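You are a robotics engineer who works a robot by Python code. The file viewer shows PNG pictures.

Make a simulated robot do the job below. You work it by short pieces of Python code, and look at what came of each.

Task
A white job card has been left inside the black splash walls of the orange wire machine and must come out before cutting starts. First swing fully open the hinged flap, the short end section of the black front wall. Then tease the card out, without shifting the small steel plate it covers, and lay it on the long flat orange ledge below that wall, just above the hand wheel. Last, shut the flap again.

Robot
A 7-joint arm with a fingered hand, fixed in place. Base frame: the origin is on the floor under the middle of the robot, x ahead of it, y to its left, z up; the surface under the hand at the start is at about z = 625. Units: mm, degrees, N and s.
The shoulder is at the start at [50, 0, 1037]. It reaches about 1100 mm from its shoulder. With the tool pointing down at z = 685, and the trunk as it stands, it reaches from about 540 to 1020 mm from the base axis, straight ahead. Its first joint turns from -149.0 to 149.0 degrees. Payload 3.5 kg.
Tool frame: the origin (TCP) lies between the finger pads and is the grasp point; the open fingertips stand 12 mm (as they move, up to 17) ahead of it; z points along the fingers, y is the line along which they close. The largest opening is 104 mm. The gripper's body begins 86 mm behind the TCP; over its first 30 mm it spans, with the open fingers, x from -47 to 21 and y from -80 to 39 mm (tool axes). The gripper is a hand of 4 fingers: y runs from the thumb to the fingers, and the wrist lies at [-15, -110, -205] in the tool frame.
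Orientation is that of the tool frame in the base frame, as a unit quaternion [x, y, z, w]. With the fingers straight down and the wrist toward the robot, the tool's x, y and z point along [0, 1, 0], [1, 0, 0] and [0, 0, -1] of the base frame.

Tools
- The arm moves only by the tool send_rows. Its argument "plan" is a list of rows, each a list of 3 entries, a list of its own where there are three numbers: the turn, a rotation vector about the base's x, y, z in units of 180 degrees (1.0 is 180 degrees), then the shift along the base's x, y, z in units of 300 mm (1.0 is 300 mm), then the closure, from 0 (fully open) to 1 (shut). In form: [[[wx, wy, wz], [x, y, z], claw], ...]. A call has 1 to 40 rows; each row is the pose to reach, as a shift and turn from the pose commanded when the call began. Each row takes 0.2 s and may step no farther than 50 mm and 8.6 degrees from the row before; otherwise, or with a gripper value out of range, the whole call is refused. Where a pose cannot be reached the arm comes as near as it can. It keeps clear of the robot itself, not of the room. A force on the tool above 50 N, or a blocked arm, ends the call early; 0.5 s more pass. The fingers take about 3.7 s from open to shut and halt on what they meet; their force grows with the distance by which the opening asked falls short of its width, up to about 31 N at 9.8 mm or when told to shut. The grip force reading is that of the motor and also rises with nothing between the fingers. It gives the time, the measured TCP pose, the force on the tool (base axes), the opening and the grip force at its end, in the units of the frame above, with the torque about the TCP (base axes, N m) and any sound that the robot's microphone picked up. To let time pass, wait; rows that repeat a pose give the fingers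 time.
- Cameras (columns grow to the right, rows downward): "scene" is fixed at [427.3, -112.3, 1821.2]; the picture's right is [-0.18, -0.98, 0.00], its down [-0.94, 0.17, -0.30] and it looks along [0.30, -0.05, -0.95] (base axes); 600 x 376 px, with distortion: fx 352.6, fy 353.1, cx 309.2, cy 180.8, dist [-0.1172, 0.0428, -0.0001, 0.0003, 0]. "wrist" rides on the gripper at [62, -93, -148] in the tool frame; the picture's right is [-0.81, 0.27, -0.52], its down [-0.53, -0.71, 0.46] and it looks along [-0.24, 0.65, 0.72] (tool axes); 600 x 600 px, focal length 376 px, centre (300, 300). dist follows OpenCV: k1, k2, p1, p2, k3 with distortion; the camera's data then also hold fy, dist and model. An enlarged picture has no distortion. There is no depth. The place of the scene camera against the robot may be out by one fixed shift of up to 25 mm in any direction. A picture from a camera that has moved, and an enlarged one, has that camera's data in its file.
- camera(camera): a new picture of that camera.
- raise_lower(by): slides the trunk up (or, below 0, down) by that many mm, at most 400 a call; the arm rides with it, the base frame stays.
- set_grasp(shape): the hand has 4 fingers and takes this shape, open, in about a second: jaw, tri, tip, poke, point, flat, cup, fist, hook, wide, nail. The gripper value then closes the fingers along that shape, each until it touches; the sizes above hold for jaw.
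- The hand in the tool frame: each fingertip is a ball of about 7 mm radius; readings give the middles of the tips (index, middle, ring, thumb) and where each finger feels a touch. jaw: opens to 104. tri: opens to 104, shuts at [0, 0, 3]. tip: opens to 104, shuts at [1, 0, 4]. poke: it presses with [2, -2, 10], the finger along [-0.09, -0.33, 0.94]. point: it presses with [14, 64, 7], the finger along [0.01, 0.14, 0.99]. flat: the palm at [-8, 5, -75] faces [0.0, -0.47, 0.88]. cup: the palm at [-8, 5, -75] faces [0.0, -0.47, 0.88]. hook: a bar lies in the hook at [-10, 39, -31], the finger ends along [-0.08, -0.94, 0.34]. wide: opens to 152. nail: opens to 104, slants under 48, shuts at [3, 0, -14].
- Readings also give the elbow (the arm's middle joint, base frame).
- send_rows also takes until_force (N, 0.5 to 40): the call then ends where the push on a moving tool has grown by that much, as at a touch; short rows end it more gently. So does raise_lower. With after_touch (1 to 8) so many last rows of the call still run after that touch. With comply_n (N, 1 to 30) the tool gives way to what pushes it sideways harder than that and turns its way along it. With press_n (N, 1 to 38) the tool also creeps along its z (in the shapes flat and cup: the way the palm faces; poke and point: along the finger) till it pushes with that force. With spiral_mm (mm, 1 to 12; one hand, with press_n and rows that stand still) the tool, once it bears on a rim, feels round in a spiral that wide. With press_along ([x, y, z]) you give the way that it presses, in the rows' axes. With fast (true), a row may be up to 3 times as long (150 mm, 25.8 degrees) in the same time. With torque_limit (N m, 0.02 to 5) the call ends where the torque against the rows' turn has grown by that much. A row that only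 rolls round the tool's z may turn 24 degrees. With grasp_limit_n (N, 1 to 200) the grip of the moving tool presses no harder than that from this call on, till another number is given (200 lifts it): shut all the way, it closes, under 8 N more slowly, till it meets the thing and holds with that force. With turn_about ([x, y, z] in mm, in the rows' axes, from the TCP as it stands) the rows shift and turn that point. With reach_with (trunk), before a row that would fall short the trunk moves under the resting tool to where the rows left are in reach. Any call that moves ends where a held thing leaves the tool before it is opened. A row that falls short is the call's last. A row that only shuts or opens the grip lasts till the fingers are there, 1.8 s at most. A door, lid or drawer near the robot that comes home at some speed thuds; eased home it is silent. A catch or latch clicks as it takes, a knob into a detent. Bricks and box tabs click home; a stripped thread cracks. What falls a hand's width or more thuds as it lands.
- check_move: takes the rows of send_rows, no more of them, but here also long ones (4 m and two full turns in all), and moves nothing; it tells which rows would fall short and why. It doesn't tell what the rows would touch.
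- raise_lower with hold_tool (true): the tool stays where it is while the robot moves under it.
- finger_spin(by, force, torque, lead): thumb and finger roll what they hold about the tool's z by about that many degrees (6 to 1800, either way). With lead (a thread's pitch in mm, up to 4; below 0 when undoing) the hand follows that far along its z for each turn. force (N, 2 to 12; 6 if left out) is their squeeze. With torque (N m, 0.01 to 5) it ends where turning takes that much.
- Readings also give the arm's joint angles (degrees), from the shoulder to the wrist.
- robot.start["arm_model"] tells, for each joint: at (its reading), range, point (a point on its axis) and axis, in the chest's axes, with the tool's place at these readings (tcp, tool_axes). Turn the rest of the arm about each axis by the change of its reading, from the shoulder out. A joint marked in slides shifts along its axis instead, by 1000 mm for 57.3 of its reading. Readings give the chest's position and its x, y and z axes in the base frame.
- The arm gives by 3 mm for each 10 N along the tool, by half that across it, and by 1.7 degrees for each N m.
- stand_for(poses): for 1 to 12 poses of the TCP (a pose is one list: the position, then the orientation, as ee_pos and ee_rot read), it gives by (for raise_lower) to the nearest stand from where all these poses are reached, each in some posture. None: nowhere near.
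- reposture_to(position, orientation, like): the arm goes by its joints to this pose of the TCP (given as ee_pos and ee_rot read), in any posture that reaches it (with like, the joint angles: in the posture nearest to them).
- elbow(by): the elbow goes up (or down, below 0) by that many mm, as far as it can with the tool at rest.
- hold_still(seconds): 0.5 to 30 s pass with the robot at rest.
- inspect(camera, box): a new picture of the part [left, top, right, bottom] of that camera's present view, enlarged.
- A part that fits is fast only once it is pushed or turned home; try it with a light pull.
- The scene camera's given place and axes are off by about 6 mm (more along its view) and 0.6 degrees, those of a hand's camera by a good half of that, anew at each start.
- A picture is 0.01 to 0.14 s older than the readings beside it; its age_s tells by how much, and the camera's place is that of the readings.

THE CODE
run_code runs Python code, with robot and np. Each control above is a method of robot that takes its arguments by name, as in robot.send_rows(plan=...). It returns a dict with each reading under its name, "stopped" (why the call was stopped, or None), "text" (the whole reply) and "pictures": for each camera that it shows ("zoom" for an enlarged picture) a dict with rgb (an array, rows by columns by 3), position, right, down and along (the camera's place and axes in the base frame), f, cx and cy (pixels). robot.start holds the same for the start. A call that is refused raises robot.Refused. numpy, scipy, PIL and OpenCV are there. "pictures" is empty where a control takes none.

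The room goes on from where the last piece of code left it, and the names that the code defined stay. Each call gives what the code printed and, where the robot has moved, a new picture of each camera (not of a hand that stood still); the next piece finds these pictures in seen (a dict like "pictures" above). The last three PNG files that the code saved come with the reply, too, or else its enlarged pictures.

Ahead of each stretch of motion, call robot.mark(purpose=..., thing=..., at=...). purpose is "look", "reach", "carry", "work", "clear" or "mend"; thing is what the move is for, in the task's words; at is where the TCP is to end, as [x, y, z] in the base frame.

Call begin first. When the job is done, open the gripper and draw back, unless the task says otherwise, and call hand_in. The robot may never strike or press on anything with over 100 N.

Request:
begin()

```text
The code runs in /workdir/runs/start0.
t: 0.0
ee_pos: [501.4, -261.9, 1240.7]
ee_rot: [0.707, 0.708, 0.0, 0.0]
wrist_force: [-0.6, -0.2, 0.4]
moment: [0.0, 0.0, 0.01]
grip_width: 103.5
finger_force: 0.1
shape: jaw
fingertips: [[6.0, 57.8, 3.1], [-10.3, 58.5, 3.3], [-28.4, 59.0, -0.2], [-0.3, -58.8, 1.6]]
joint angles: [39.1, 133.0, 5.9, 5.6, 22.8, -101.7, -28.1]
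elbow: [333.3, -233.3, 1377.5]
trunk travel left (down, up): [-522.0, 188.0]
chest position: [-1.2, 0.5, 1035.8]
chest axes: [[1.0, -0.0002, 0.0006], [0.0002, 1.0, 0.0], [-0.0006, 0.0, 1.0]]
at 0 s; pictures: scene, wrist
```

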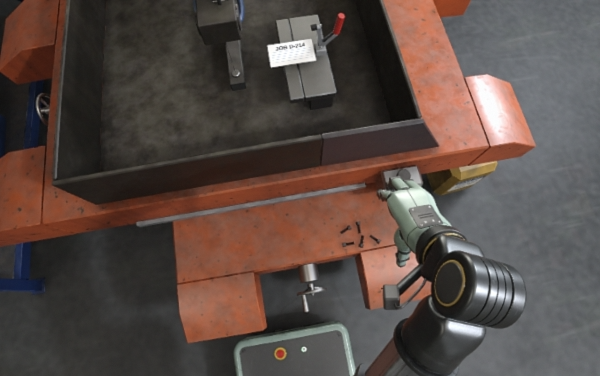

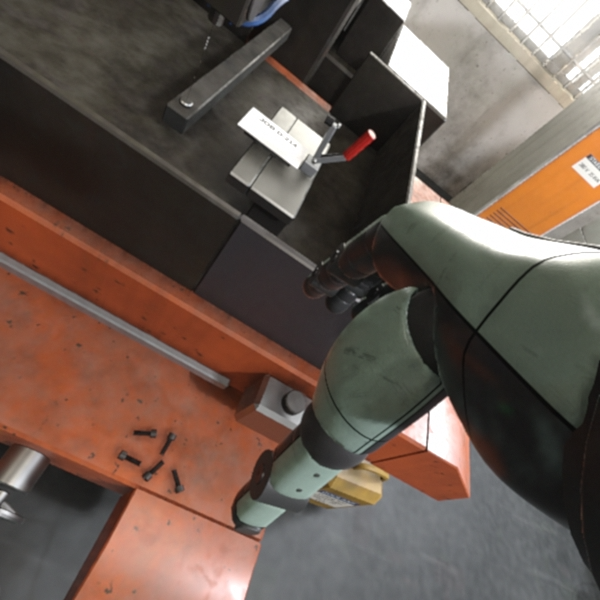

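```python
import pprint
s=robot.start
print({k:v for k,v in s.items() if k not in('pictures','text')})
for c,p in s['pictures'].items(): print(c,{k:v for k,v in p.items() if k!='rgb'})
r=robot.inspect(camera='scene',box=[300,90,460,190]); z1=r['pictures']['zoom']
print({k:v for k,v in z1.items() if k!='rgb'}, z1['rgb'].shape)
r=robot.inspect(camera='scene',box=[240,0,380,120]); z2=r['pictures']['zoom']
r=robot.inspect(camera='wrist',box=[210,80,390,260]); z3=r['pictures']['zoom']
```

```text
{'stopped': None, 't': 0.0, 'ee_pos': [501.4, -261.9, 1240.7], 'ee_rot': [0.707, 0.708, 0.0, 0.0], 'wrist_force': [-0.6, -0.2, 0.4], 'moment': [0.0, 0.0, 0.01], 'grip_width': 103.5, 'finger_force': 0.1, 'shape': 'jaw', 'fingertips': [[6.0, 57.8, 3.1], [-10.3, 58.5, 3.3], [-28.4, 59.0, -0.2], [-0.3, -58.8, 1.6]], 'joint angles': [39.1, 133.0, 5.9, 5.6, 22.8, -101.7, -28.1], 'elbow': [333.3, -233.3, 1377.5], 'trunk travel left (down, up)': [-522.0, 188.0], 'chest position': [-1.2, 0.5, 1035.8], 'chest axes': [[1.0, -0.0002, 0.0006], [0.0002, 1.0, 0.0], [-0.0006, 0.0, 1.0]], 'arm_model': {'at': [39.07, 132.97, 5.91, 5.58, 22.78, -101.67, -28.09], 'range': [[-147.0, 147.0], [38.0, 138.0], [0.0, 14.0], [0.0, 14.0], [-164.0, 164.0], [-115.0, 115.0], [-172.0, 172.0]], 'point': [[50.5, 0.0, -129.4], [50.6, 0.0, 0.6], [268.4, -176.7, 261.6], [335.1, -230.8, 341.5], [335.1, -230.8, 341.5], [392.0, -276.9, 409.6], [431.1, -277.0, 357.7]], 'axis': [[-0.0006, 0.0, -1.0], [-0.6303, -0.7763, 0.0004], [0.5685, -0.4612, 0.6812], [0.5685, -0.4612, 0.6812], [0.5685, -0.4612, 0.6812], [-0.3765, -0.8821, -0.2831], [0.6014, -0.0003, -0.799]], 'slides': [False, False, True, True, False, False, False], 'tcp': [502.3, -262.0, 204.3], 'tool_axes': [[0.0003, 1.0, -0.0001], [1.0, -0.0003, -0.0006], [-0.0006, -0.0001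, -1.0]]}}
scene {'position': array([ 427.3, -112.3, 1821.2]), 'right': array([-0.1778, -0.9841,  0.    ]), 'down': array([-0.9376,  0.1694, -0.3037]), 'along': array([ 0.2989, -0.054 , -0.9528]), 'f': 352.6, 'cx': 309.2, 'cy': 180.8, 'fy': 353.1, 'dist': array([-1.172e-01,  4.280e-02, -1.000e-04,  3.000e-04,  0.000e+00]), 'model': 'radial', 'age_s': 0.044}
wrist {'position': array([ 407.4, -200.1, 1389.8]), 'right': array([ 0.274 , -0.8098,  0.5189]), 'down': array([-0.7135, -0.5329, -0.4548]), 'along': array([ 0.6448, -0.2456, -0.7238]), 'f': 375.8, 'cx': 300.0, 'cy': 300.0, 'age_s': 0.028}
{'position': array([ 427.3, -112.3, 1821.2]), 'right': array([-0.1778, -0.9841,  0.    ]), 'down': array([-0.9376,  0.1694, -0.3037]), 'along': array([ 0.2989, -0.054 , -0.9528]), 'f': 1287.3, 'cx': 33.7, 'cy': 341.2, 'age_s': 0.044} (377, 600, 3)
at 0 s; pictures: 002_zoom.png, 003_zoom.png, 004_zoom.png
```

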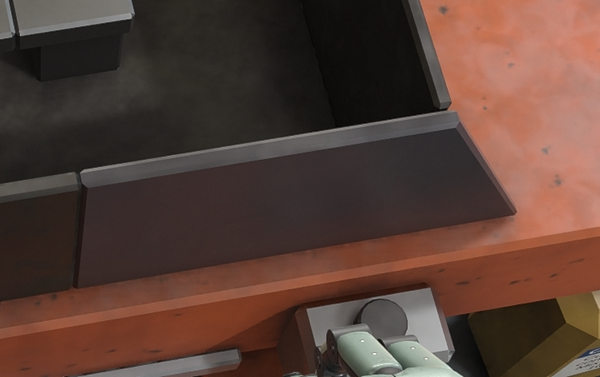

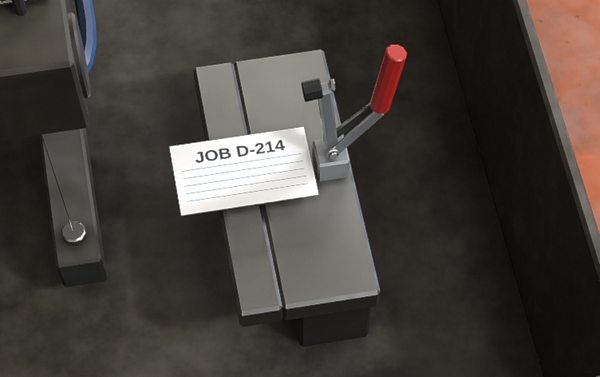

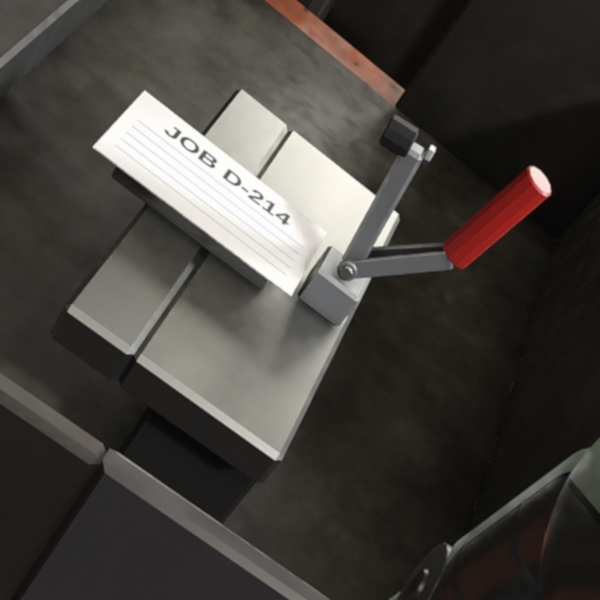

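```python
import cv2
from PIL import Image
from scipy.spatial.transform import Rotation as Rot
def ray(p,u,v):
    if 'dist' in p and p.get('dist') is not None:
        K=np.array([[p['f'],0,p['cx']],[0,p.get('fy',p['f']),p['cy']],[0,0,1]])
        x,y=cv2.undistortPoints(np.array([[[u,v]]],float),K,np.array(p['dist']))[0,0]
    else:
        x,y=(u-p['cx'])/p['f'],(v-p['cy'])/p['f']
    d=x*np.array(p['right'])+y*np.array(p['down'])+np.array(p['along'])
    return np.array(p['position'],float),d/np.linalg.norm(d)
def tri(*obs):
    A=np.zeros((3,3));b=np.zeros(3);R=[]
    for p,u,v in obs:
        o,d=ray(p,u,v);M=np.eye(3)-np.outer(d,d);A+=M;b+=M@o;R.append((o,M))
    X=np.linalg.solve(A,b)
    return X.round(1),[round(float(np.linalg.norm(M@(X-o))),1) for o,M in R]
def onz(p,u,v,z):
    o,d=ray(p,u,v);return (o+d*(z-o[2])/d[2]).round(1)
def proj(p,X):
    d=np.array(X,float)-p['position'];x,y,z=d@p['right'],d@p['down'],d@p['along']
    x/=z;y/=z
    if p.get('dist') is not None:
        k1,k2,p1,p2,k3=p['dist'];r2=x*x+y*y;s=1+k1*r2+k2*r2*r2
        x,y=x*s+2*p1*x*y+p2*(r2+2*x*x),y*s+p1*(r2+2*y*y)+2*p2*x*y
    return np.array([p['cx']+p['f']*x,p['cy']+p.get('fy',p['f'])*y]).round(1)
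def zoom(cam,box): return robot.inspect(camera=cam,box=box)['pictures']['zoom']
def save(p,name,g=1.0,s=1):
    a=(255*(p['rgb']/255.)**g).astype(np.uint8)
    im=Image.fromarray(a); im=im.resize((int(im.width*s),int(im.height*s)),Image.LANCZOS); im.save(name)
S0=s['pictures']['scene'];W0=s['pictures']['wrist']
print('card', tri((z2,169.5,146),(z3,145,90)), tri((z2,181,215),(z3,93,147)), tri((z2,319,194),(z3,293,295)),tri((z2,304,127),(z3,328,233)))
print('flap top left',tri((z1,82,172),(z3,109,450)))
print('table', tri((z2,380,292),(z3,279,461)), tri((z2,240,316),(z3,67,311)), tri((z2,195,67),(z3,241,89)))
print('red', tri((z2,397,49),(z3,540,181)))
z4=zoom('wrist',[170,190,350,370]); save(z4,'a.png',0.6)
z5=zoom('scene',[390,100,450,160]); save(z5,'b.png',0.6)
z6=zoom('scene',[295,120,355,180]); save(z6,'c.png',0.6)
```

```text
card (array([1109.1, -110.7,  992.6]), [2.7, 2.7]) (array([1033.3, -110.4,  990.7]), [2.6, 2.6]) (array([1031.9, -240. ,  993.3]), [1.8, 1.8]) (array([1108.3, -239.9,  992.9]), [1.8, 1.8])
flap top left (array([ 775.6, -204.1, 1053.8]), [3.4, 3.4])
table (array([ 934. , -279. ,  970.7]), [2.0, 2.0]) (array([ 931.3, -148.6,  971.6]), [1.7, 1.7]) (array([1210.1, -148.9,  977.2]), [2.4, 2.4])
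red (array([1075.3, -311.7, 1110.4]), [2.2, 2.2])
at 0 s; pictures: a.png, b.png, c.png
```

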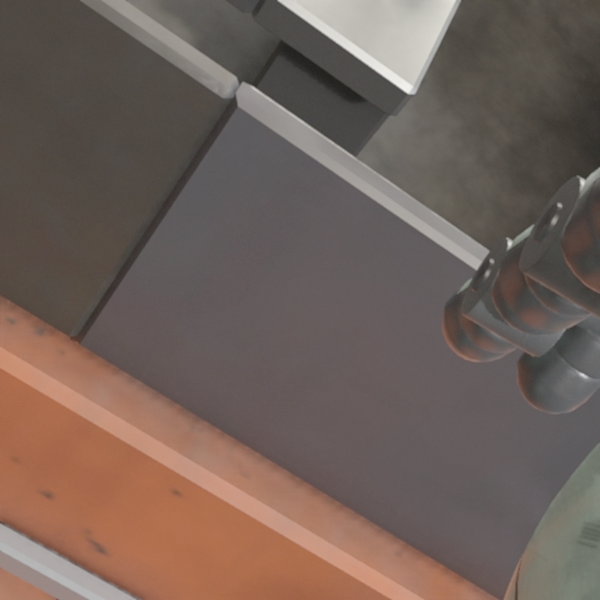

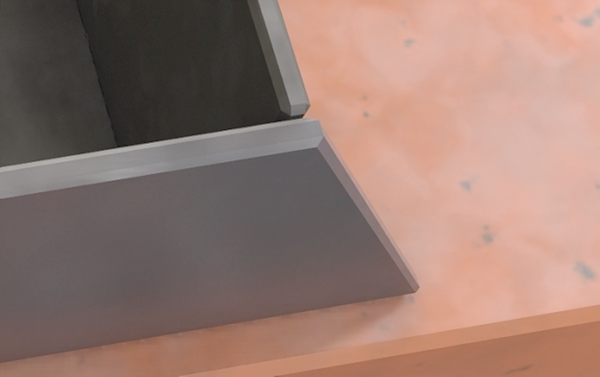

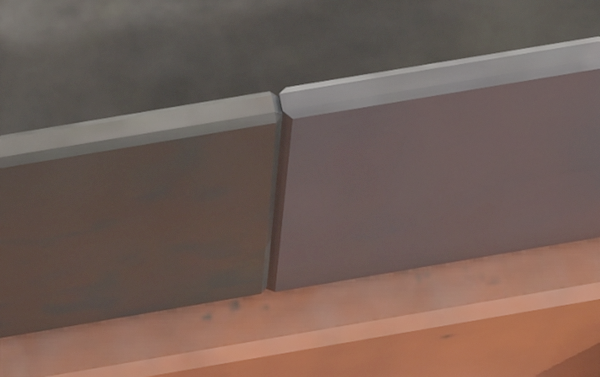

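```python
print('flap TL front lower chamfer',tri((z6,293,119),(z4,238,108)))
print('flap TL top front',tri((z6,290,108),(z4,240,97)))
print('flap TL top back',tri((z6,286,88),(z4,247,83)))
print('flap BL',tri((z6,277,291),(z4,80,342)))
for z in (1055,):
    print('TR top back',onz(z5,318,120,z),'TR top front',onz(z5,321,136,z),'side wall end',onz(z5,298,106,z))
    print('TL',onz(z6,286,88,z),onz(z6,290,108,z))
    print('wall',onz(z6,270,93,z),onz(z6,273,113,z),onz(z6,0,136,z),onz(z6,0,157,z))
z7=zoom('scene',[280,150,440,270]); save(z7,'a.png',0.8,1.5)
z8=zoom('wrist',[60,320,340,600]); save(z8,'b.png',0.8,1.5)
z9=zoom('wrist',[320,20,500,200]); save(z9,'c.png',0.6)
```

```text
flap TL front lower chamfer (array([ 765.2, -206.9, 1051.3]), [2.4, 2.4])
flap TL top front (array([ 768.8, -205.8, 1053.5]), [3.0, 3.0])
flap TL top back (array([ 776.8, -205.4, 1054.2]), [3.3, 3.3])
flap BL (array([ 763.7, -206.6,  863.8]), [2.6, 2.6])
TR top back [ 775.2 -459.5 1055. ] TR top front [ 768.1 -458.7 1055. ] side wall end [ 782.6 -453.4 1055. ]
TL [ 777.4 -208.6 1055. ] [ 768.9 -208.5 1055. ]
wall [ 776.4 -202.2 1055. ] [ 768.  -201.8 1055. ] [ 777.1  -98.4 1055. ] [ 768.6  -97.1 1055. ]
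at 0 s; pictures: a.png, b.png, c.png
```

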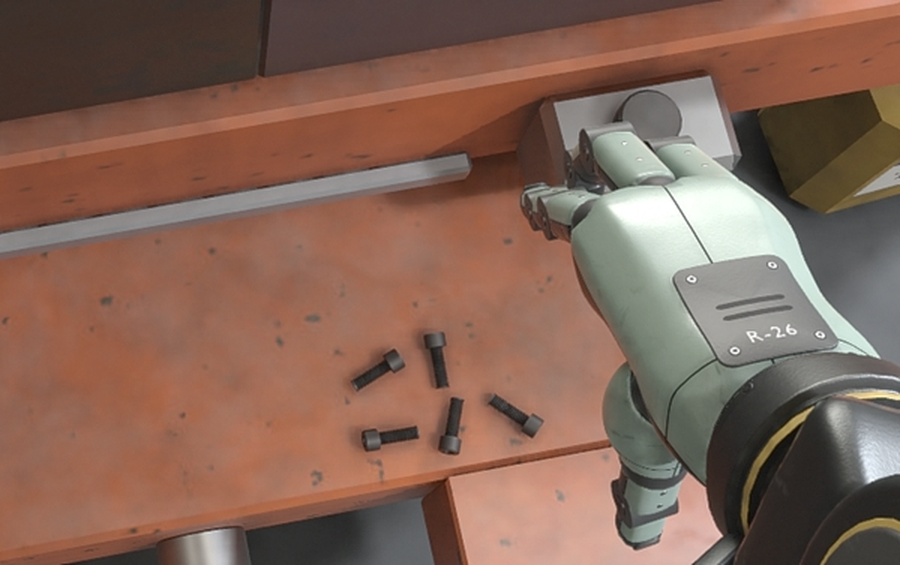

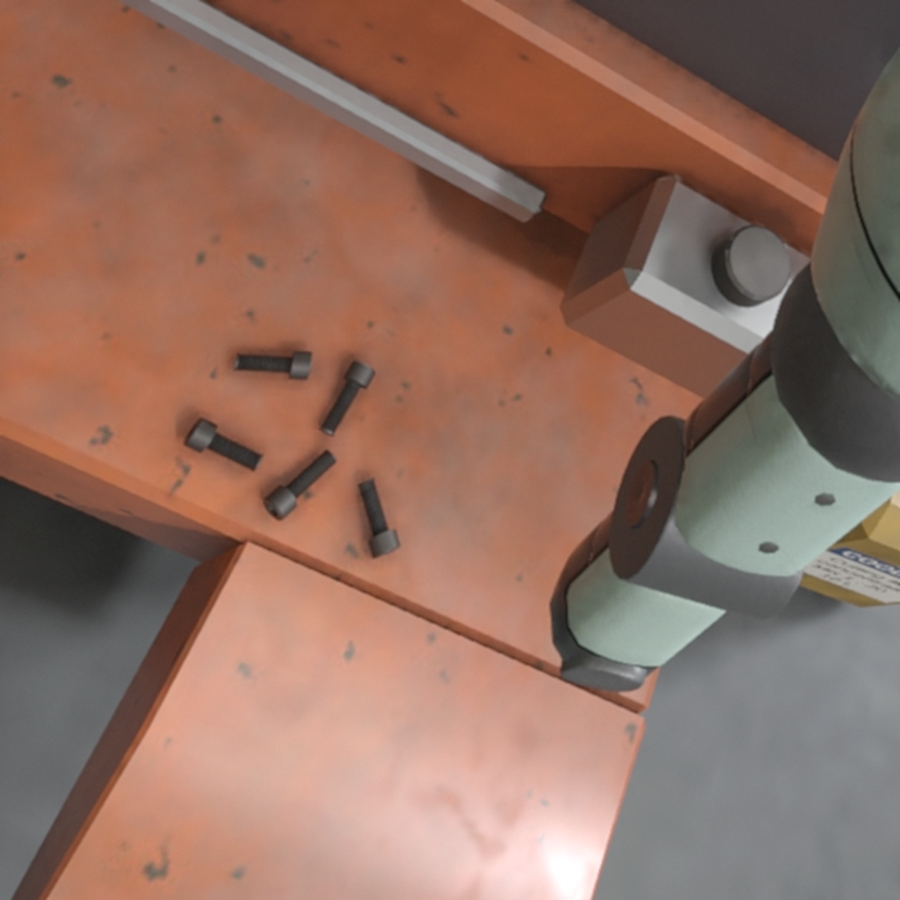

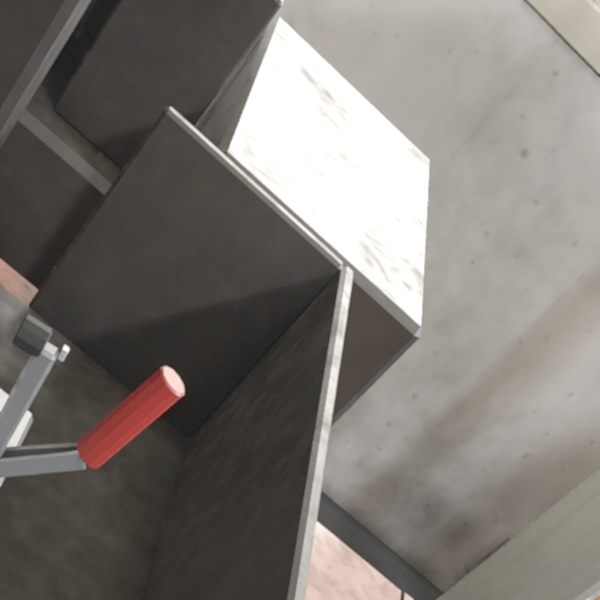

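```python
k=1/1.5
print('screw', tri((z7,371*k,439*k),(z8,200*k,435*k)), tri((z7,532*k,425*k),(z8,384*k,543*k)), tri((z7,434*k,339*k),(z8,360*k,374*k)))
print('spots', tri((z7,106*k,301*k),(z8,60*k,81*k)), tri((z7,508*k,241*k),(z8,507*k,330*k)), tri((z7,318*k,478*k),(z8,102*k,435*k)), tri((z7,312*k,318*k),(z8,256*k,261*k)))
print('box', tri((z7,553*k,100*k),(z8,677*k,179*k)), 'knob',tri((z7,651*k,113*k),(z8,757*k,262*k)))
print('bar end', tri((z7,470*k,165*k),(z8,540*k,205*k)))
print('corner', tri((z7,448*k,478*k),(z8,247*k,543*k)))
print('BR',onz(z5,416,292,864))
for uv in [(172,222),(178,283),(308,264),(310,291),(55,182),(100,203),(240,245),(300,235)]:
    print(uv,onz(S0,*uv,720), onz(S0,*uv,864), onz(S0,*uv,1055))
z10=zoom('scene',[160,0,320,110]); save(z10,'a.png',0.6,1.5)
z11=zoom('wrist',[130,0,330,200]); save(z11,'b.png',0.6,1.5)
z12=zoom('wrist',[230,95,320,185]); save(z12,'c.png',0.8,1.5)
```

```text
screw (array([ 563.7, -260.3,  574.9]), [2.3, 2.3]) (array([ 555.7, -390.2,  551.9]), [0.0, 0.0]) (array([ 631.3, -325.6,  574.8]), [0.7, 0.7])
spots (array([698.9, -79.9, 599.6]), [2.4, 2.4]) (array([ 696. , -399.1,  581.2]), [0.2, 0.2]) (array([ 539.4, -213. ,  600.3]), [2.4, 2.4]) (array([ 662.6, -234.5,  580.5]), [1.6, 1.6])
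box (array([ 736.7, -399.5,  802.1]), [0.5, 0.5]) knob (array([ 715.6, -461. ,  804. ]), [0.1, 0.1])
bar end (array([ 729.1, -356.4,  703.2]), [0.9, 0.9])
corner (array([ 528.3, -318. ,  539.9]), [1.1, 1.1])
BR [ 764.2 -567.1  864. ]
(172, 222) [714.5 284.8 720. ] [676.9 232.8 864. ] [ 627.1  164.  1055. ]
(178, 283) [520.6 280.6 720. ] [508.4 229.2 864. ] [ 492.2  161.  1055. ]
(308, 264) [ 510.2 -123.5  720. ] [ 499.3 -122.   864. ] [ 485.  -120.1 1055. ]
(310, 291) [ 429.9 -115.2  720. ] [ 429.6 -114.8  864. ] [ 429.1 -114.3 1055. ]
(55, 182) [924.9 692.2 720. ] [859.8 587.  864. ] [ 773.5  447.4 1055. ]
(100, 203) [820.5 527.3 720. ] [769.1 443.6 864. ] [ 700.9  332.7 1055. ]
(240, 245) [604.4  75.4 720. ] [581.2  50.8 864. ] [ 550.5   18.3 1055. ]
(300, 235) [ 602.7 -114.7  720. ] [ 579.8 -114.4  864. ] [ 549.3 -114.  1055. ]
at 0 s; pictures: a.png, b.png, c.png
```

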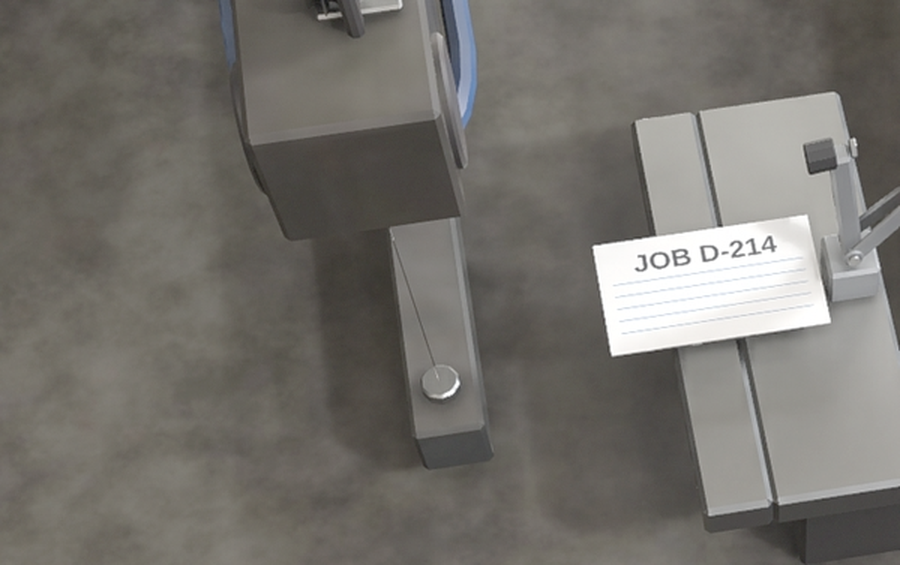

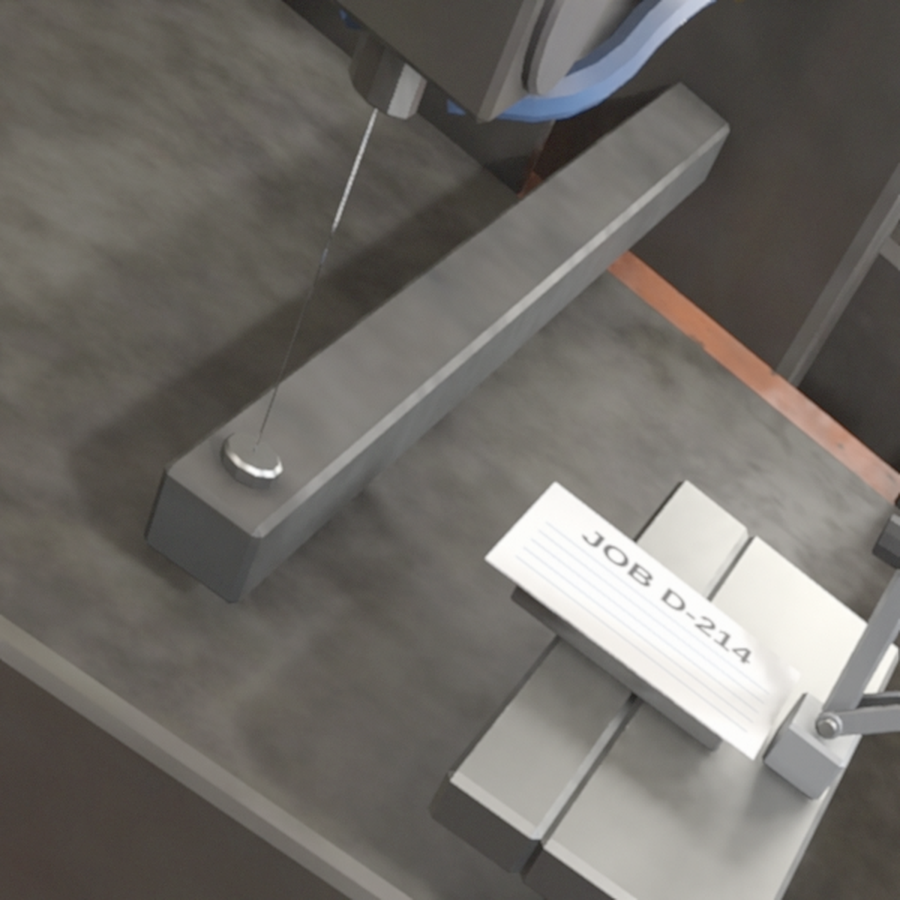

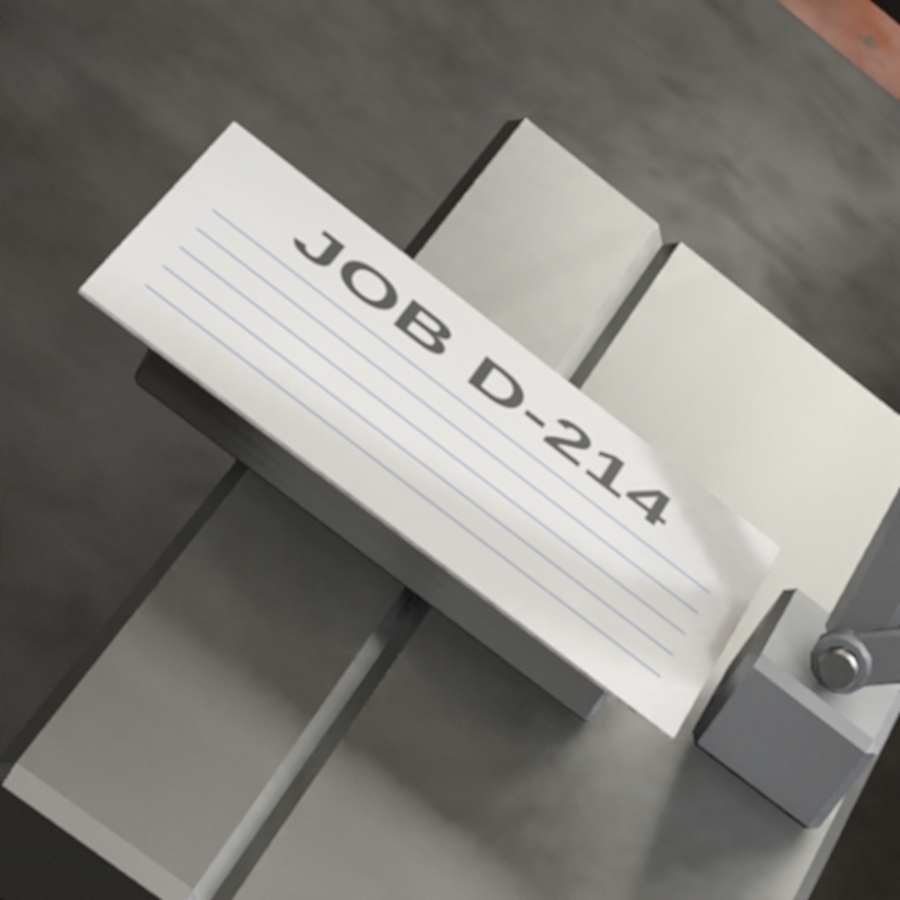

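```python
from scipy.spatial.transform import Slerp
from scipy.interpolate import PchipInterpolator
print('plate bottom', onz(z12,137*k,381*k,973), onz(z12,590*k,719*k,973), onz(z12,245*k,466*k,973))
print('card', [onz(z12,u*k,v*k,992) for u,v in [(79,291),(234,121),(779,547),(676,737)]])
print('wire foot',tri((z10,439*k,377*k),(z11,254*k,450*k)),'head corner',tri((z10,462*k,213*k),(z11,485*k,120*k)))
R0=Rot.from_matrix(np.array([[0,1,0],[1,0,0],[0,0,-1]]).T)
cur={'p':np.array(s['ee_pos']),'R':Rot.from_quat(s['ee_rot']),'c':0.0}
def rows_from(poses):
    return [[list((R*cur['R'].inv()).as_rotvec()/np.pi),list((np.array(p)-cur['p'])/300),float(c)] for p,R,c in poses]
def path(wps,vmax=40,wmax=7,ease=True):
    P=[cur['p']]+[np.array(w[0],float) for w in wps];Rs=[cur['R']]+[w[1] for w in wps];C=[cur['c']]+[w[2] for w in wps]
    d=[max(np.linalg.norm(P[i+1]-P[i])/vmax,np.degrees((Rs[i+1]*Rs[i].inv()).magnitude())/wmax,0.3) for i in range(len(wps))]
    t=np.r_[0,np.cumsum(d)]
    fp=PchipInterpolator(t,np.array(P));fr=Slerp(t,Rot.concatenate(Rs))
    tt=np.linspace(0,t[-1],600);pp=fp(tt);rr=fr(tt)
    ds=np.maximum(np.maximum(np.linalg.norm(np.diff(pp,axis=0),axis=1)/vmax,np.degrees((rr[1:]*rr[:-1].inv()).magnitude())/wmax),1e-6)
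    S=np.r_[0,np.cumsum(ds)];L=S[-1]
    n=1
    while True:
        w=np.array([min(1,(i+1)/2.5,(n-i)/3) for i in range(n)]) if ease else np.ones(n)
        if w.sum()>=L:break
        n+=1
    ts=np.clip(np.interp(np.cumsum(w)/w.sum()*L,S,tt),0,t[-1])
    return [(fp(x),fr(x),float(np.interp(x,t,C))) for x in ts]
def show(r):
    print(r['text'])
def go(poses,**kw):
    r=robot.send_rows(plan=rows_from(poses),**kw)
    if r['stopped'] or any(x in kw for x in('comply_n','press_n')) or np.linalg.norm(np.array(r['ee_pos'])-poses[-1][0])>4:
        cur.update(p=np.array(r['ee_pos']),R=Rot.from_quat(r['ee_rot']),c=poses[-1][2])
    else: cur.update(p=np.array(poses[-1][0],float),R=poses[-1][1],c=poses[-1][2])
    show(r);return r
def chk(poses):
    r=robot.check_move(plan=rows_from(poses));print(r['text']);return r
H=np.array([768,-205,1030.]);G=np.array([772,-380,1030.])
ps=[((772,-380,1100),R0,.4),(G,R0,.4)]
for a in range(15,151,15):
    Q=Rot.from_euler('z',-a,degrees=True);ps.append((H+Q.apply(G-H),Q*R0,.4))
chk(ps)
for t in (10,15,20):
    print(t,robot.stand_for(poses=[[1070,-170,992]+list((Rot.from_euler('y',-t,degrees=True)*R0).as_quat())])['text'])
```

```text
plate bottom [1047.4 -121.9  973. ] [1048.9 -224.   973. ] [1046.6 -146.1  973. ]
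card [array([1029.8, -108.3,  992. ]), array([1108.1, -108. ,  992. ]), array([1108.6, -237.2,  992. ]), array([1032.1, -238.1,  992. ])]
wire foot (array([1072.9,   -4. ,  940.2]), [3.6, 3.6]) head corner (array([1032.4,  -48.7, 1123.1]), [2.8, 2.8])
would fall short: row 10, 11, 12 (row 10: joint 6 at its end (1 is at the shoulder); short by 28.0 mm and 10.0 degrees; no clear posture reaches the last pose from here; it does with the tool turned by [-8.0, -29.0, 0.0] degrees about the base axes; with reach_with the robot looks for a place from which the rows are in reach)
fingertips at the last pose, as now bent (base frame): [[630.0, -90.0, 1027.0], [621.0, -75.0, 1026.0], [612.0, -61.0, 1030.0], [728.0, -26.0, 1028.0]]
10 by: None
15 by: None
20 by: None
at 0 s; pictures: scene, wrist
```

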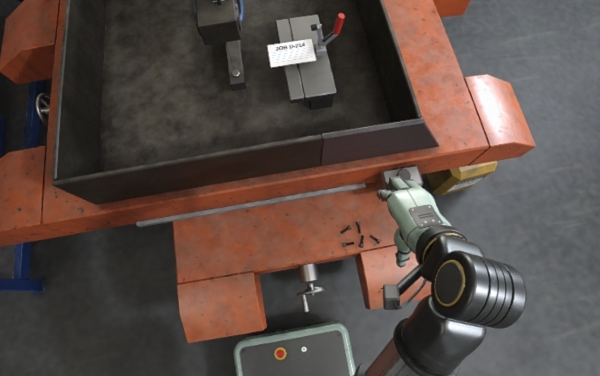

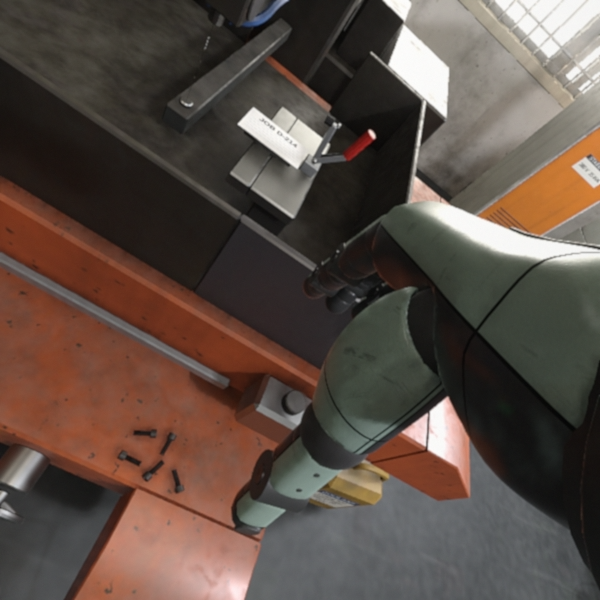

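```python
def Ry(a): return Rot.from_euler('y',a,degrees=True)
def Rz(a): return Rot.from_euler('z',a,degrees=True)
def Rx(a): return Rot.from_euler('x',a,degrees=True)
for t in (10,15,20,25,30,40):
    R=Ry(-t)*R0
    print(t,robot.stand_for(poses=[[1070,-170,992]+list(R.as_quat())])['text'])
    chk([((900,-250,1150),R,0),((1070,-170,992),R,0)])
am=s['arm_model']
def fk(q,chest=(-1.2,0.5,1035.8)):
    T=np.eye(4);pts=[]
    for i in range(7):
        a=np.array(am['axis'][i]);a/=np.linalg.norm(a);p=np.array(am['point'][i]);d=q[i]-am['at'][i];M=np.eye(4)
        if am['slides'][i]: M[:3,3]=a*d*1000/57.3
        else:
            Rm=Rot.from_rotvec(a*np.radians(d)).as_matrix();M[:3,:3]=Rm;M[:3,3]=p-Rm@p
        T=T@M;pts.append(T[:3,:3]@p+T[:3,3]+chest)
    return T[:3,:3]@np.array(am['tcp'])+T[:3,3]+chest,Rot.from_matrix(T[:3,:3]@np.array(am['tool_axes']).T),np.array(pts)
from scipy.optimize import least_squares
lo,hi=np.array(am['range']).T
def ik(p,R,q0,cz=1035.8):
    def f(q):
        P,Q,_=fk(q,(-1.2,0.5,cz));return np.r_[P-p,200*(Q*R.inv()).as_rotvec(),0.1*(q[2]-q[3])]
    o=least_squares(f,np.clip(q0,lo+1e-3,hi-1e-3),bounds=(lo,hi));return o.x.round(1),round(float(np.linalg.norm(o.fun[:6])),1)
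for cz in (1035.8,1150,1220):
    q=np.array(am['at']);print(cz)
    for p,R,c in ps:
        q,e=ik(np.array(p),R,q,cz);print(np.round(p),q,e)
```

```text
10 by: None
would fall short: row 2 (row 2: joint 3, 4 at its end (1 is at the shoulder); short by 67.0 mm and 0.0 degrees; no clear posture reaches the last pose from here; with reach_with the robot looks for a place from which the rows are in reach)
fingertips at the last pose, as now bent (base frame): [[1128.0, -164.0, 999.0], [1129.0, -181.0, 999.0], [1128.0, -198.0, 1002.0], [1012.0, -170.0, 980.0]]
15 by: None
would fall short: row 2 (row 2: joint 3, 4 at its end (1 is at the shoulder); short by 29.0 mm and 0.0 degrees; no clear posture reaches the last pose from here; with reach_with the robot looks for a place from which the rows are in reach)
fingertips at the last pose, as now bent (base frame): [[1127.0, -164.0, 1004.0], [1128.0, -181.0, 1004.0], [1127.0, -198.0, 1007.0], [1014.0, -170.0, 975.0]]
20 by: None
every row is in reach
fingertips at the last pose, as now bent (base frame): [[1126.0, -164.0, 1009.0], [1127.0, -181.0, 1009.0], [1126.0, -198.0, 1012.0], [1015.0, -170.0, 970.0]]
25 by: None
every row is in reach
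fingertips at the last pose, as now bent (base frame): [[1124.0, -164.0, 1014.0], [1125.0, -181.0, 1014.0], [1124.0, -198.0, 1017.0], [1018.0, -170.0, 965.0]]
30 by: None
every row is in reach
fingertips at the last pose, as now bent (base frame): [[1122.0, -164.0, 1019.0], [1123.0, -181.0, 1018.0], [1121.0, -198.0, 1022.0], [1020.0, -170.0, 961.0]]
40 by: None
every row is in reach
fingertips at the last pose, as now bent (base frame): [[1117.0, -164.0, 1027.0], [1118.0, -181.0, 1027.0], [1115.0, -198.0, 1030.0], [1026.0, -170.0, 953.0]]
1035.8
[ 772 -380 1100] [ 32.9 110.3  10.8  10.8  19.5 -78.6 -31.3] 0.0
[ 772. -380. 1030.] [ 32.9 105.3  10.2  10.2  19.9 -73.9 -33. ] 0.0
[ 727. -375. 1030.] [ 32.5 106.5   8.6   8.6  11.1 -71.1 -17.8] 0.0
[ 684. -359. 1030.] [ 30.8 107.9   7.2   7.2   0.5 -70.8  -0.8] 0.0
[ 647. -332. 1030.] [ 27.5 109.2   5.9   5.9 -10.9 -73.7  17.2] 0.0
[ 618. -296. 1030.] [ 22.6 110.2   5.1   5.1 -21.8 -80.   35.4] 0.0
[ 600. -254. 1030.] [ 16.7 110.6   4.8   4.8 -30.8 -89.1  52.8] 0.0
[ 593. -209. 1030.] [  10.6  110.3    5.     5.   -36.9 -100.    69.4] 0.0
[ 598. -164. 1030.] [   5.4  109.4    5.7    5.7  -39.5 -111.1   85.4] 0.0
[ 614. -121. 1030.] [   1.7  108.4    6.2    6.2  -38.  -115.   101.5] 24.0
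[ 641.  -84. 1030.] [  -0.5  107.4    6.7    6.7  -32.9 -115.   118.7] 57.2
[ 677.  -55. 1030.] [  -1.4  106.7    7.5    7.5  -24.6 -115.   137.5] 82.1
1150
[ 772 -380 1100] [ 32.9 102.    9.9   9.9  20.3 -70.8 -34.2] 0.0
[ 772. -380. 1030.] [ 32.9  96.7   9.6   9.6  21.  -65.8 -36.2] 0.0
[ 727. -375. 1030.] [ 32.5  97.2   8.    8.   11.9 -62.  -19.8] 0.0
[ 684. -359. 1030.] [ 30.8  97.8   6.4   6.4   0.6 -60.8  -0.9] 0.0
[ 647. -332. 1030.] [ 27.5  98.4   5.2   5.2 -11.7 -63.2  19.5] 0.0
[ 618. -296. 1030.] [ 22.6  98.9   4.3   4.3 -23.  -69.6  39.8] 0.0
[ 600. -254. 1030.] [ 16.7  99.1   3.9   3.9 -31.4 -79.3  58.8] 0.0
[ 593. -209. 1030.] [ 10.6  99.    4.1   4.1 -36.3 -90.8  76.2] 0.0
[ 598. -164. 1030.] [   5.4   98.6    4.9    4.9  -37.4 -102.6   92.5] 0.0
[ 614. -121. 1030.] [   1.7   98.     6.1    6.1  -35.2 -113.1  108.5] 0.0
[ 641.  -84. 1030.] [  -0.3   97.5    6.8    6.8  -29.6 -115.   124.9] 25.5
[ 677.  -55. 1030.] [  -1.1   97.2    7.7    7.7  -21.6 -115.   142.2] 49.6
1220
[ 772 -380 1100] [ 32.9  96.7   9.6   9.6  21.  -65.8 -36.2] 0.0
[ 772. -380. 1030.] [ 32.9  91.2   9.4   9.4  22.  -60.7 -38.5] 0.0
[ 727. -375. 1030.] [ 32.5  91.3   7.8   7.8  12.6 -56.2 -21.3] 0.0
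[ 684. -359. 1030.] [ 30.8  91.4   6.3   6.3   0.6 -54.4  -1. ] 0.0
[ 647. -332. 1030.] [ 27.5  91.5   5.    5.  -12.6 -56.4  21.2] 0.0
[ 618. -296. 1030.] [ 22.6  91.6   4.1   4.1 -24.2 -62.9  43. ] 0.0
[ 600. -254. 1030.] [ 16.7  91.6   3.7   3.7 -32.4 -72.9  62.9] 0.0
[ 593. -209. 1030.] [ 10.6  91.6   4.    4.  -36.4 -84.9  80.6] 0.0
[ 598. -164. 1030.] [  5.4  91.5   4.7   4.7 -36.7 -96.9  96.8] 0.0
[ 614. -121. 1030.] [   1.7   91.4    6.     6.   -33.8 -107.7  112.4] 0.0
[ 641.  -84. 1030.] [  -0.4   91.3    7.3    7.3  -28.2 -115.   128.3] 5.5
[ 677.  -55. 1030.] [  -1.    91.4    8.2    8.2  -20.2 -115.   144.7] 29.4
at 0 s; pictures: scene, wrist
```

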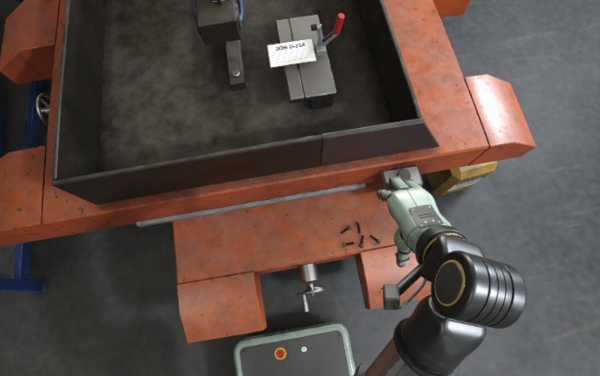

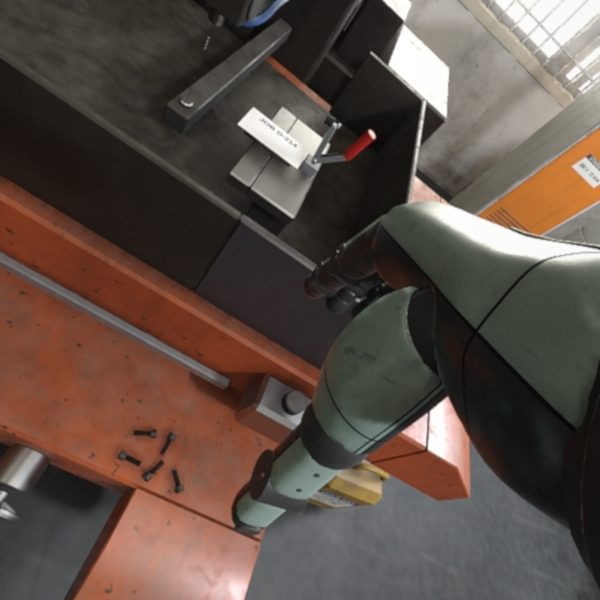

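```python
RF=Rx(15)*R0
print(RF.as_matrix().round(2))
robot.mark(purpose='reach',thing='hinged flap',at=[772,-372,1030])
r=go(path([((772,-388,1095),RF,0.4)]))
```

```text
[[ 0.    1.    0.  ]
 [ 0.97  0.    0.26]
 [ 0.26  0.   -0.97]]
t: 2.9
ee_pos: [771.5, -387.6, 1093.8]
ee_rot: [0.701, 0.701, 0.092, -0.093]
wrist_force: [0.7, -1.1, 0.5]
moment: [-0.01, 0.0, -0.01]
grip_width: 62.2
finger_force: 0.1
shape: jaw
fingertips: [[6.4, 37.8, 4.1], [-10.5, 38.6, 3.3], [-26.7, 39.5, -0.1], [0.5, -39.3, 3.5]]
joint angles: [36.7, 108.3, 11.7, 11.4, 31.9, -84.6, -27.9]
elbow: [586.4, -400.6, 1260.3]
joints allow a turn about the tool's z of: [110.0, -30.0]
trunk travel left (down, up): [-522.0, 188.0]
chest position: [-0.8, 0.2, 1035.8]
chest axes: [[1.0, 0.0, 0.0002], [0.0, 1.0, 0.0003], [-0.0002, -0.0003, 1.0]]
at 3 s; pictures: scene, wrist
```

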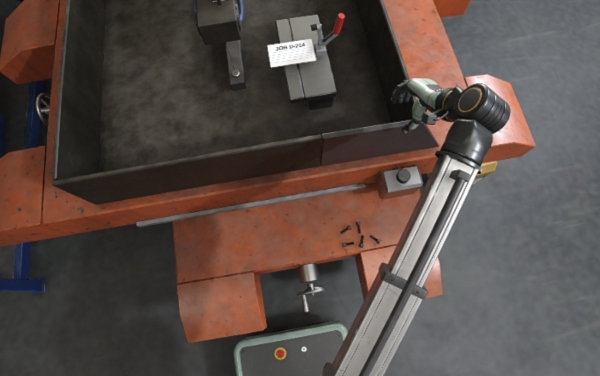

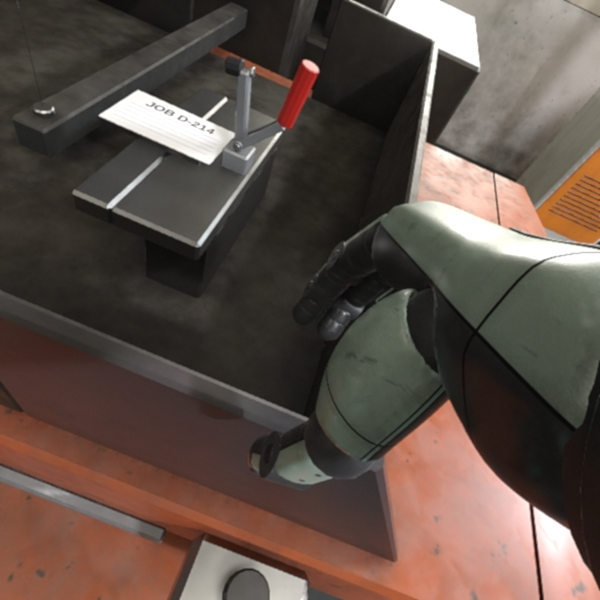

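```python
W1=seen['wrist'];S1=seen['scene'];r1=r
y1=zoom('wrist',[90,50,270,230]); save(y1,'a.png',0.6,1.5)
y2=zoom('wrist',[0,280,320,600]); save(y2,'b.png',0.6,1.5)
y3=zoom('scene',[370,65,470,155]); save(y3,'c.png',0.6,1.5)
```

```text
at 3 s; pictures: a.png, b.png, c.png
```

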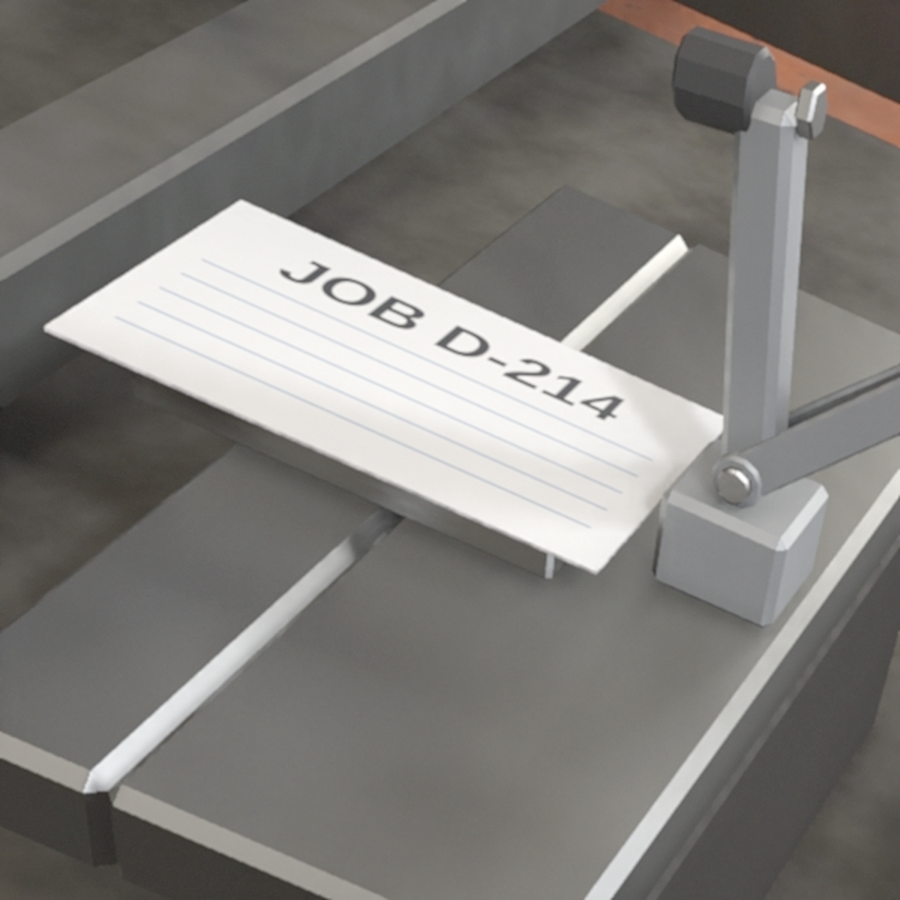

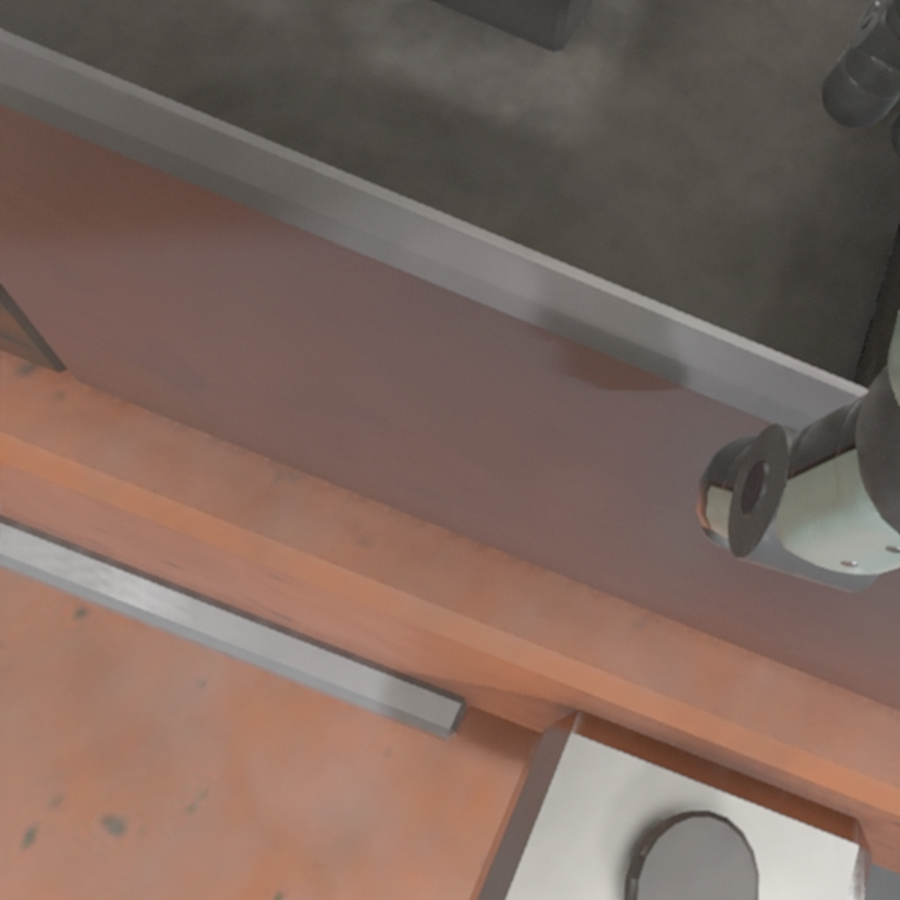

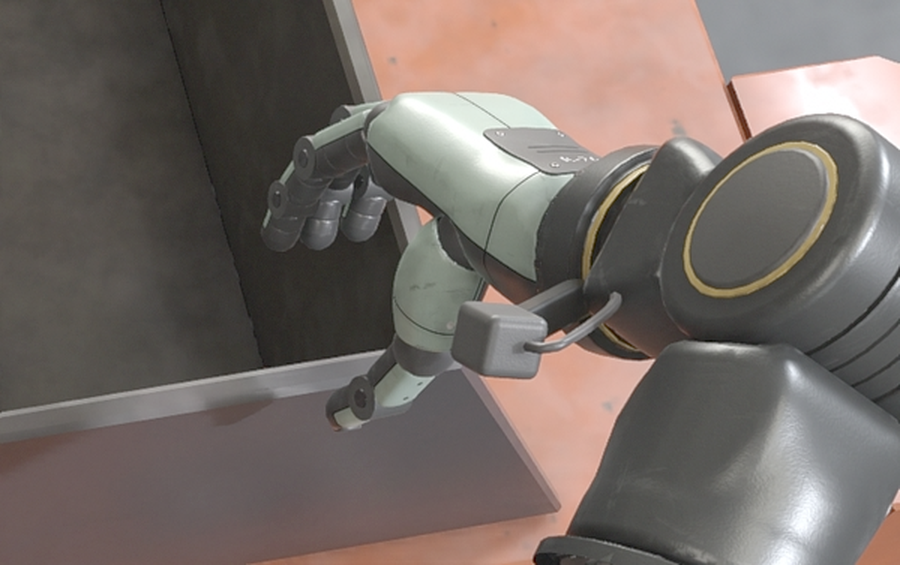

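```python
def T(*o): return tri(*[(p,u*k,v*k) for p,u,v in o])
print('card FL',T((z12,79,291),(y1,44,327)),'BL',T((z12,234,121),(y1,241,199)),'FR',T((z12,676,737),(y1,597,571)))
print('plate FR bottom',T((z12,590,719),(y1,547,577)),'FL',T((z12,137,381),(y1,136,400)))
print('clamp base',T((z12,697,742),(y1,656,577)))
print('table BL',T((z12,526,118),(y1,566,185)))
print('flap BL',T((z4,120,513),(y2,66,371)))
print('spots',T((z8,256,261),(y2,114,826)),T((z8,217,119),(y2,81,612)),T((z8,201,258),(y2,30,837)))
print('box',T((z8,677,179),(y2,577,722)))
for z in (1050,1055,1060): print('flap top',onz(y2,0,28*k,z),onz(y2,860*k,386*k,z),onz(y2,0,72*k,z),onz(y2,790*k,410*k,z))
def tips(r): return np.array(r['ee_pos'])+Rot.from_quat(r['ee_rot']).apply(np.array(r['fingertips']))
print(tips(r1))
print([proj(y3,t)*1.5 for t in tips(r1)])
print([proj(y2,t)*1.5 for t in tips(r1)])
print([proj(z7,t)*1.5 for t in tips(s)])
```

```text
card FL (array([1015.5, -110.4, 1000.8]), [0.3, 0.3]) BL (array([1091.3, -110.2, 1001.1]), [0.4, 0.4]) FR (array([1014.3, -237.2, 1002.5]), [0.8, 0.8])
plate FR bottom (array([1021.7, -223.1,  989.9]), [0.7, 0.7]) FL (array([1023.5, -125. ,  987.5]), [0.9, 0.9])
clamp base (array([1037.4, -242.2,  989.9]), [0.5, 0.5])
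table BL (array([1188.6, -148.6,  987. ]), [0.8, 0.8])
flap BL (array([ 750. , -202.8,  884.9]), [1.8, 1.8])
spots (array([ 647.3, -230.6,  628.1]), [0.7, 0.7]) (array([ 711.2, -166. ,  628.7]), [0.9, 0.9]) (array([ 634.9, -203.1,  628.5]), [0.9, 0.9])
box (array([ 721.4, -388.6,  830.3]), [1.0, 1.0])
flap top [ 770.1 -220.8 1050. ] [ 770.2 -405.1 1050. ] [ 761.9 -227.6 1050. ] [ 759.9 -393.  1050. ]
flap top [ 767.9 -224.4 1055. ] [ 767.9 -404.1 1055. ] [ 759.8 -231.  1055. ] [ 757.9 -392.3 1055. ]
flap top [ 765.6 -227.9 1060. ] [ 765.6 -403.2 1060. ] [ 757.8 -234.4 1060. ] [ 755.9 -391.7 1060. ]
[[ 809.29539761 -380.34855763 1091.44744753]
 [ 810.09339174 -396.87747159 1087.83521709]
 [ 810.99516079 -413.4047459  1086.91542571]
 [ 732.19522439 -386.2165129  1090.60460049]]
[array([269.7 , 251.85]), array([308.1 , 248.25]), array([348.  , 240.75]), array([334.95, 428.25])]
[array([860.55,  85.05]), array([931.8 , 124.65]), array([1005.6,  155.7]), array([758.4, 477. ])]
[array([526.8, 222.9]), array([568.95, 213.75]), array([618.15, 201.45]), array([624.6 , 537.15])]
at 3 s; pictures: none, as the robot has not moved
```

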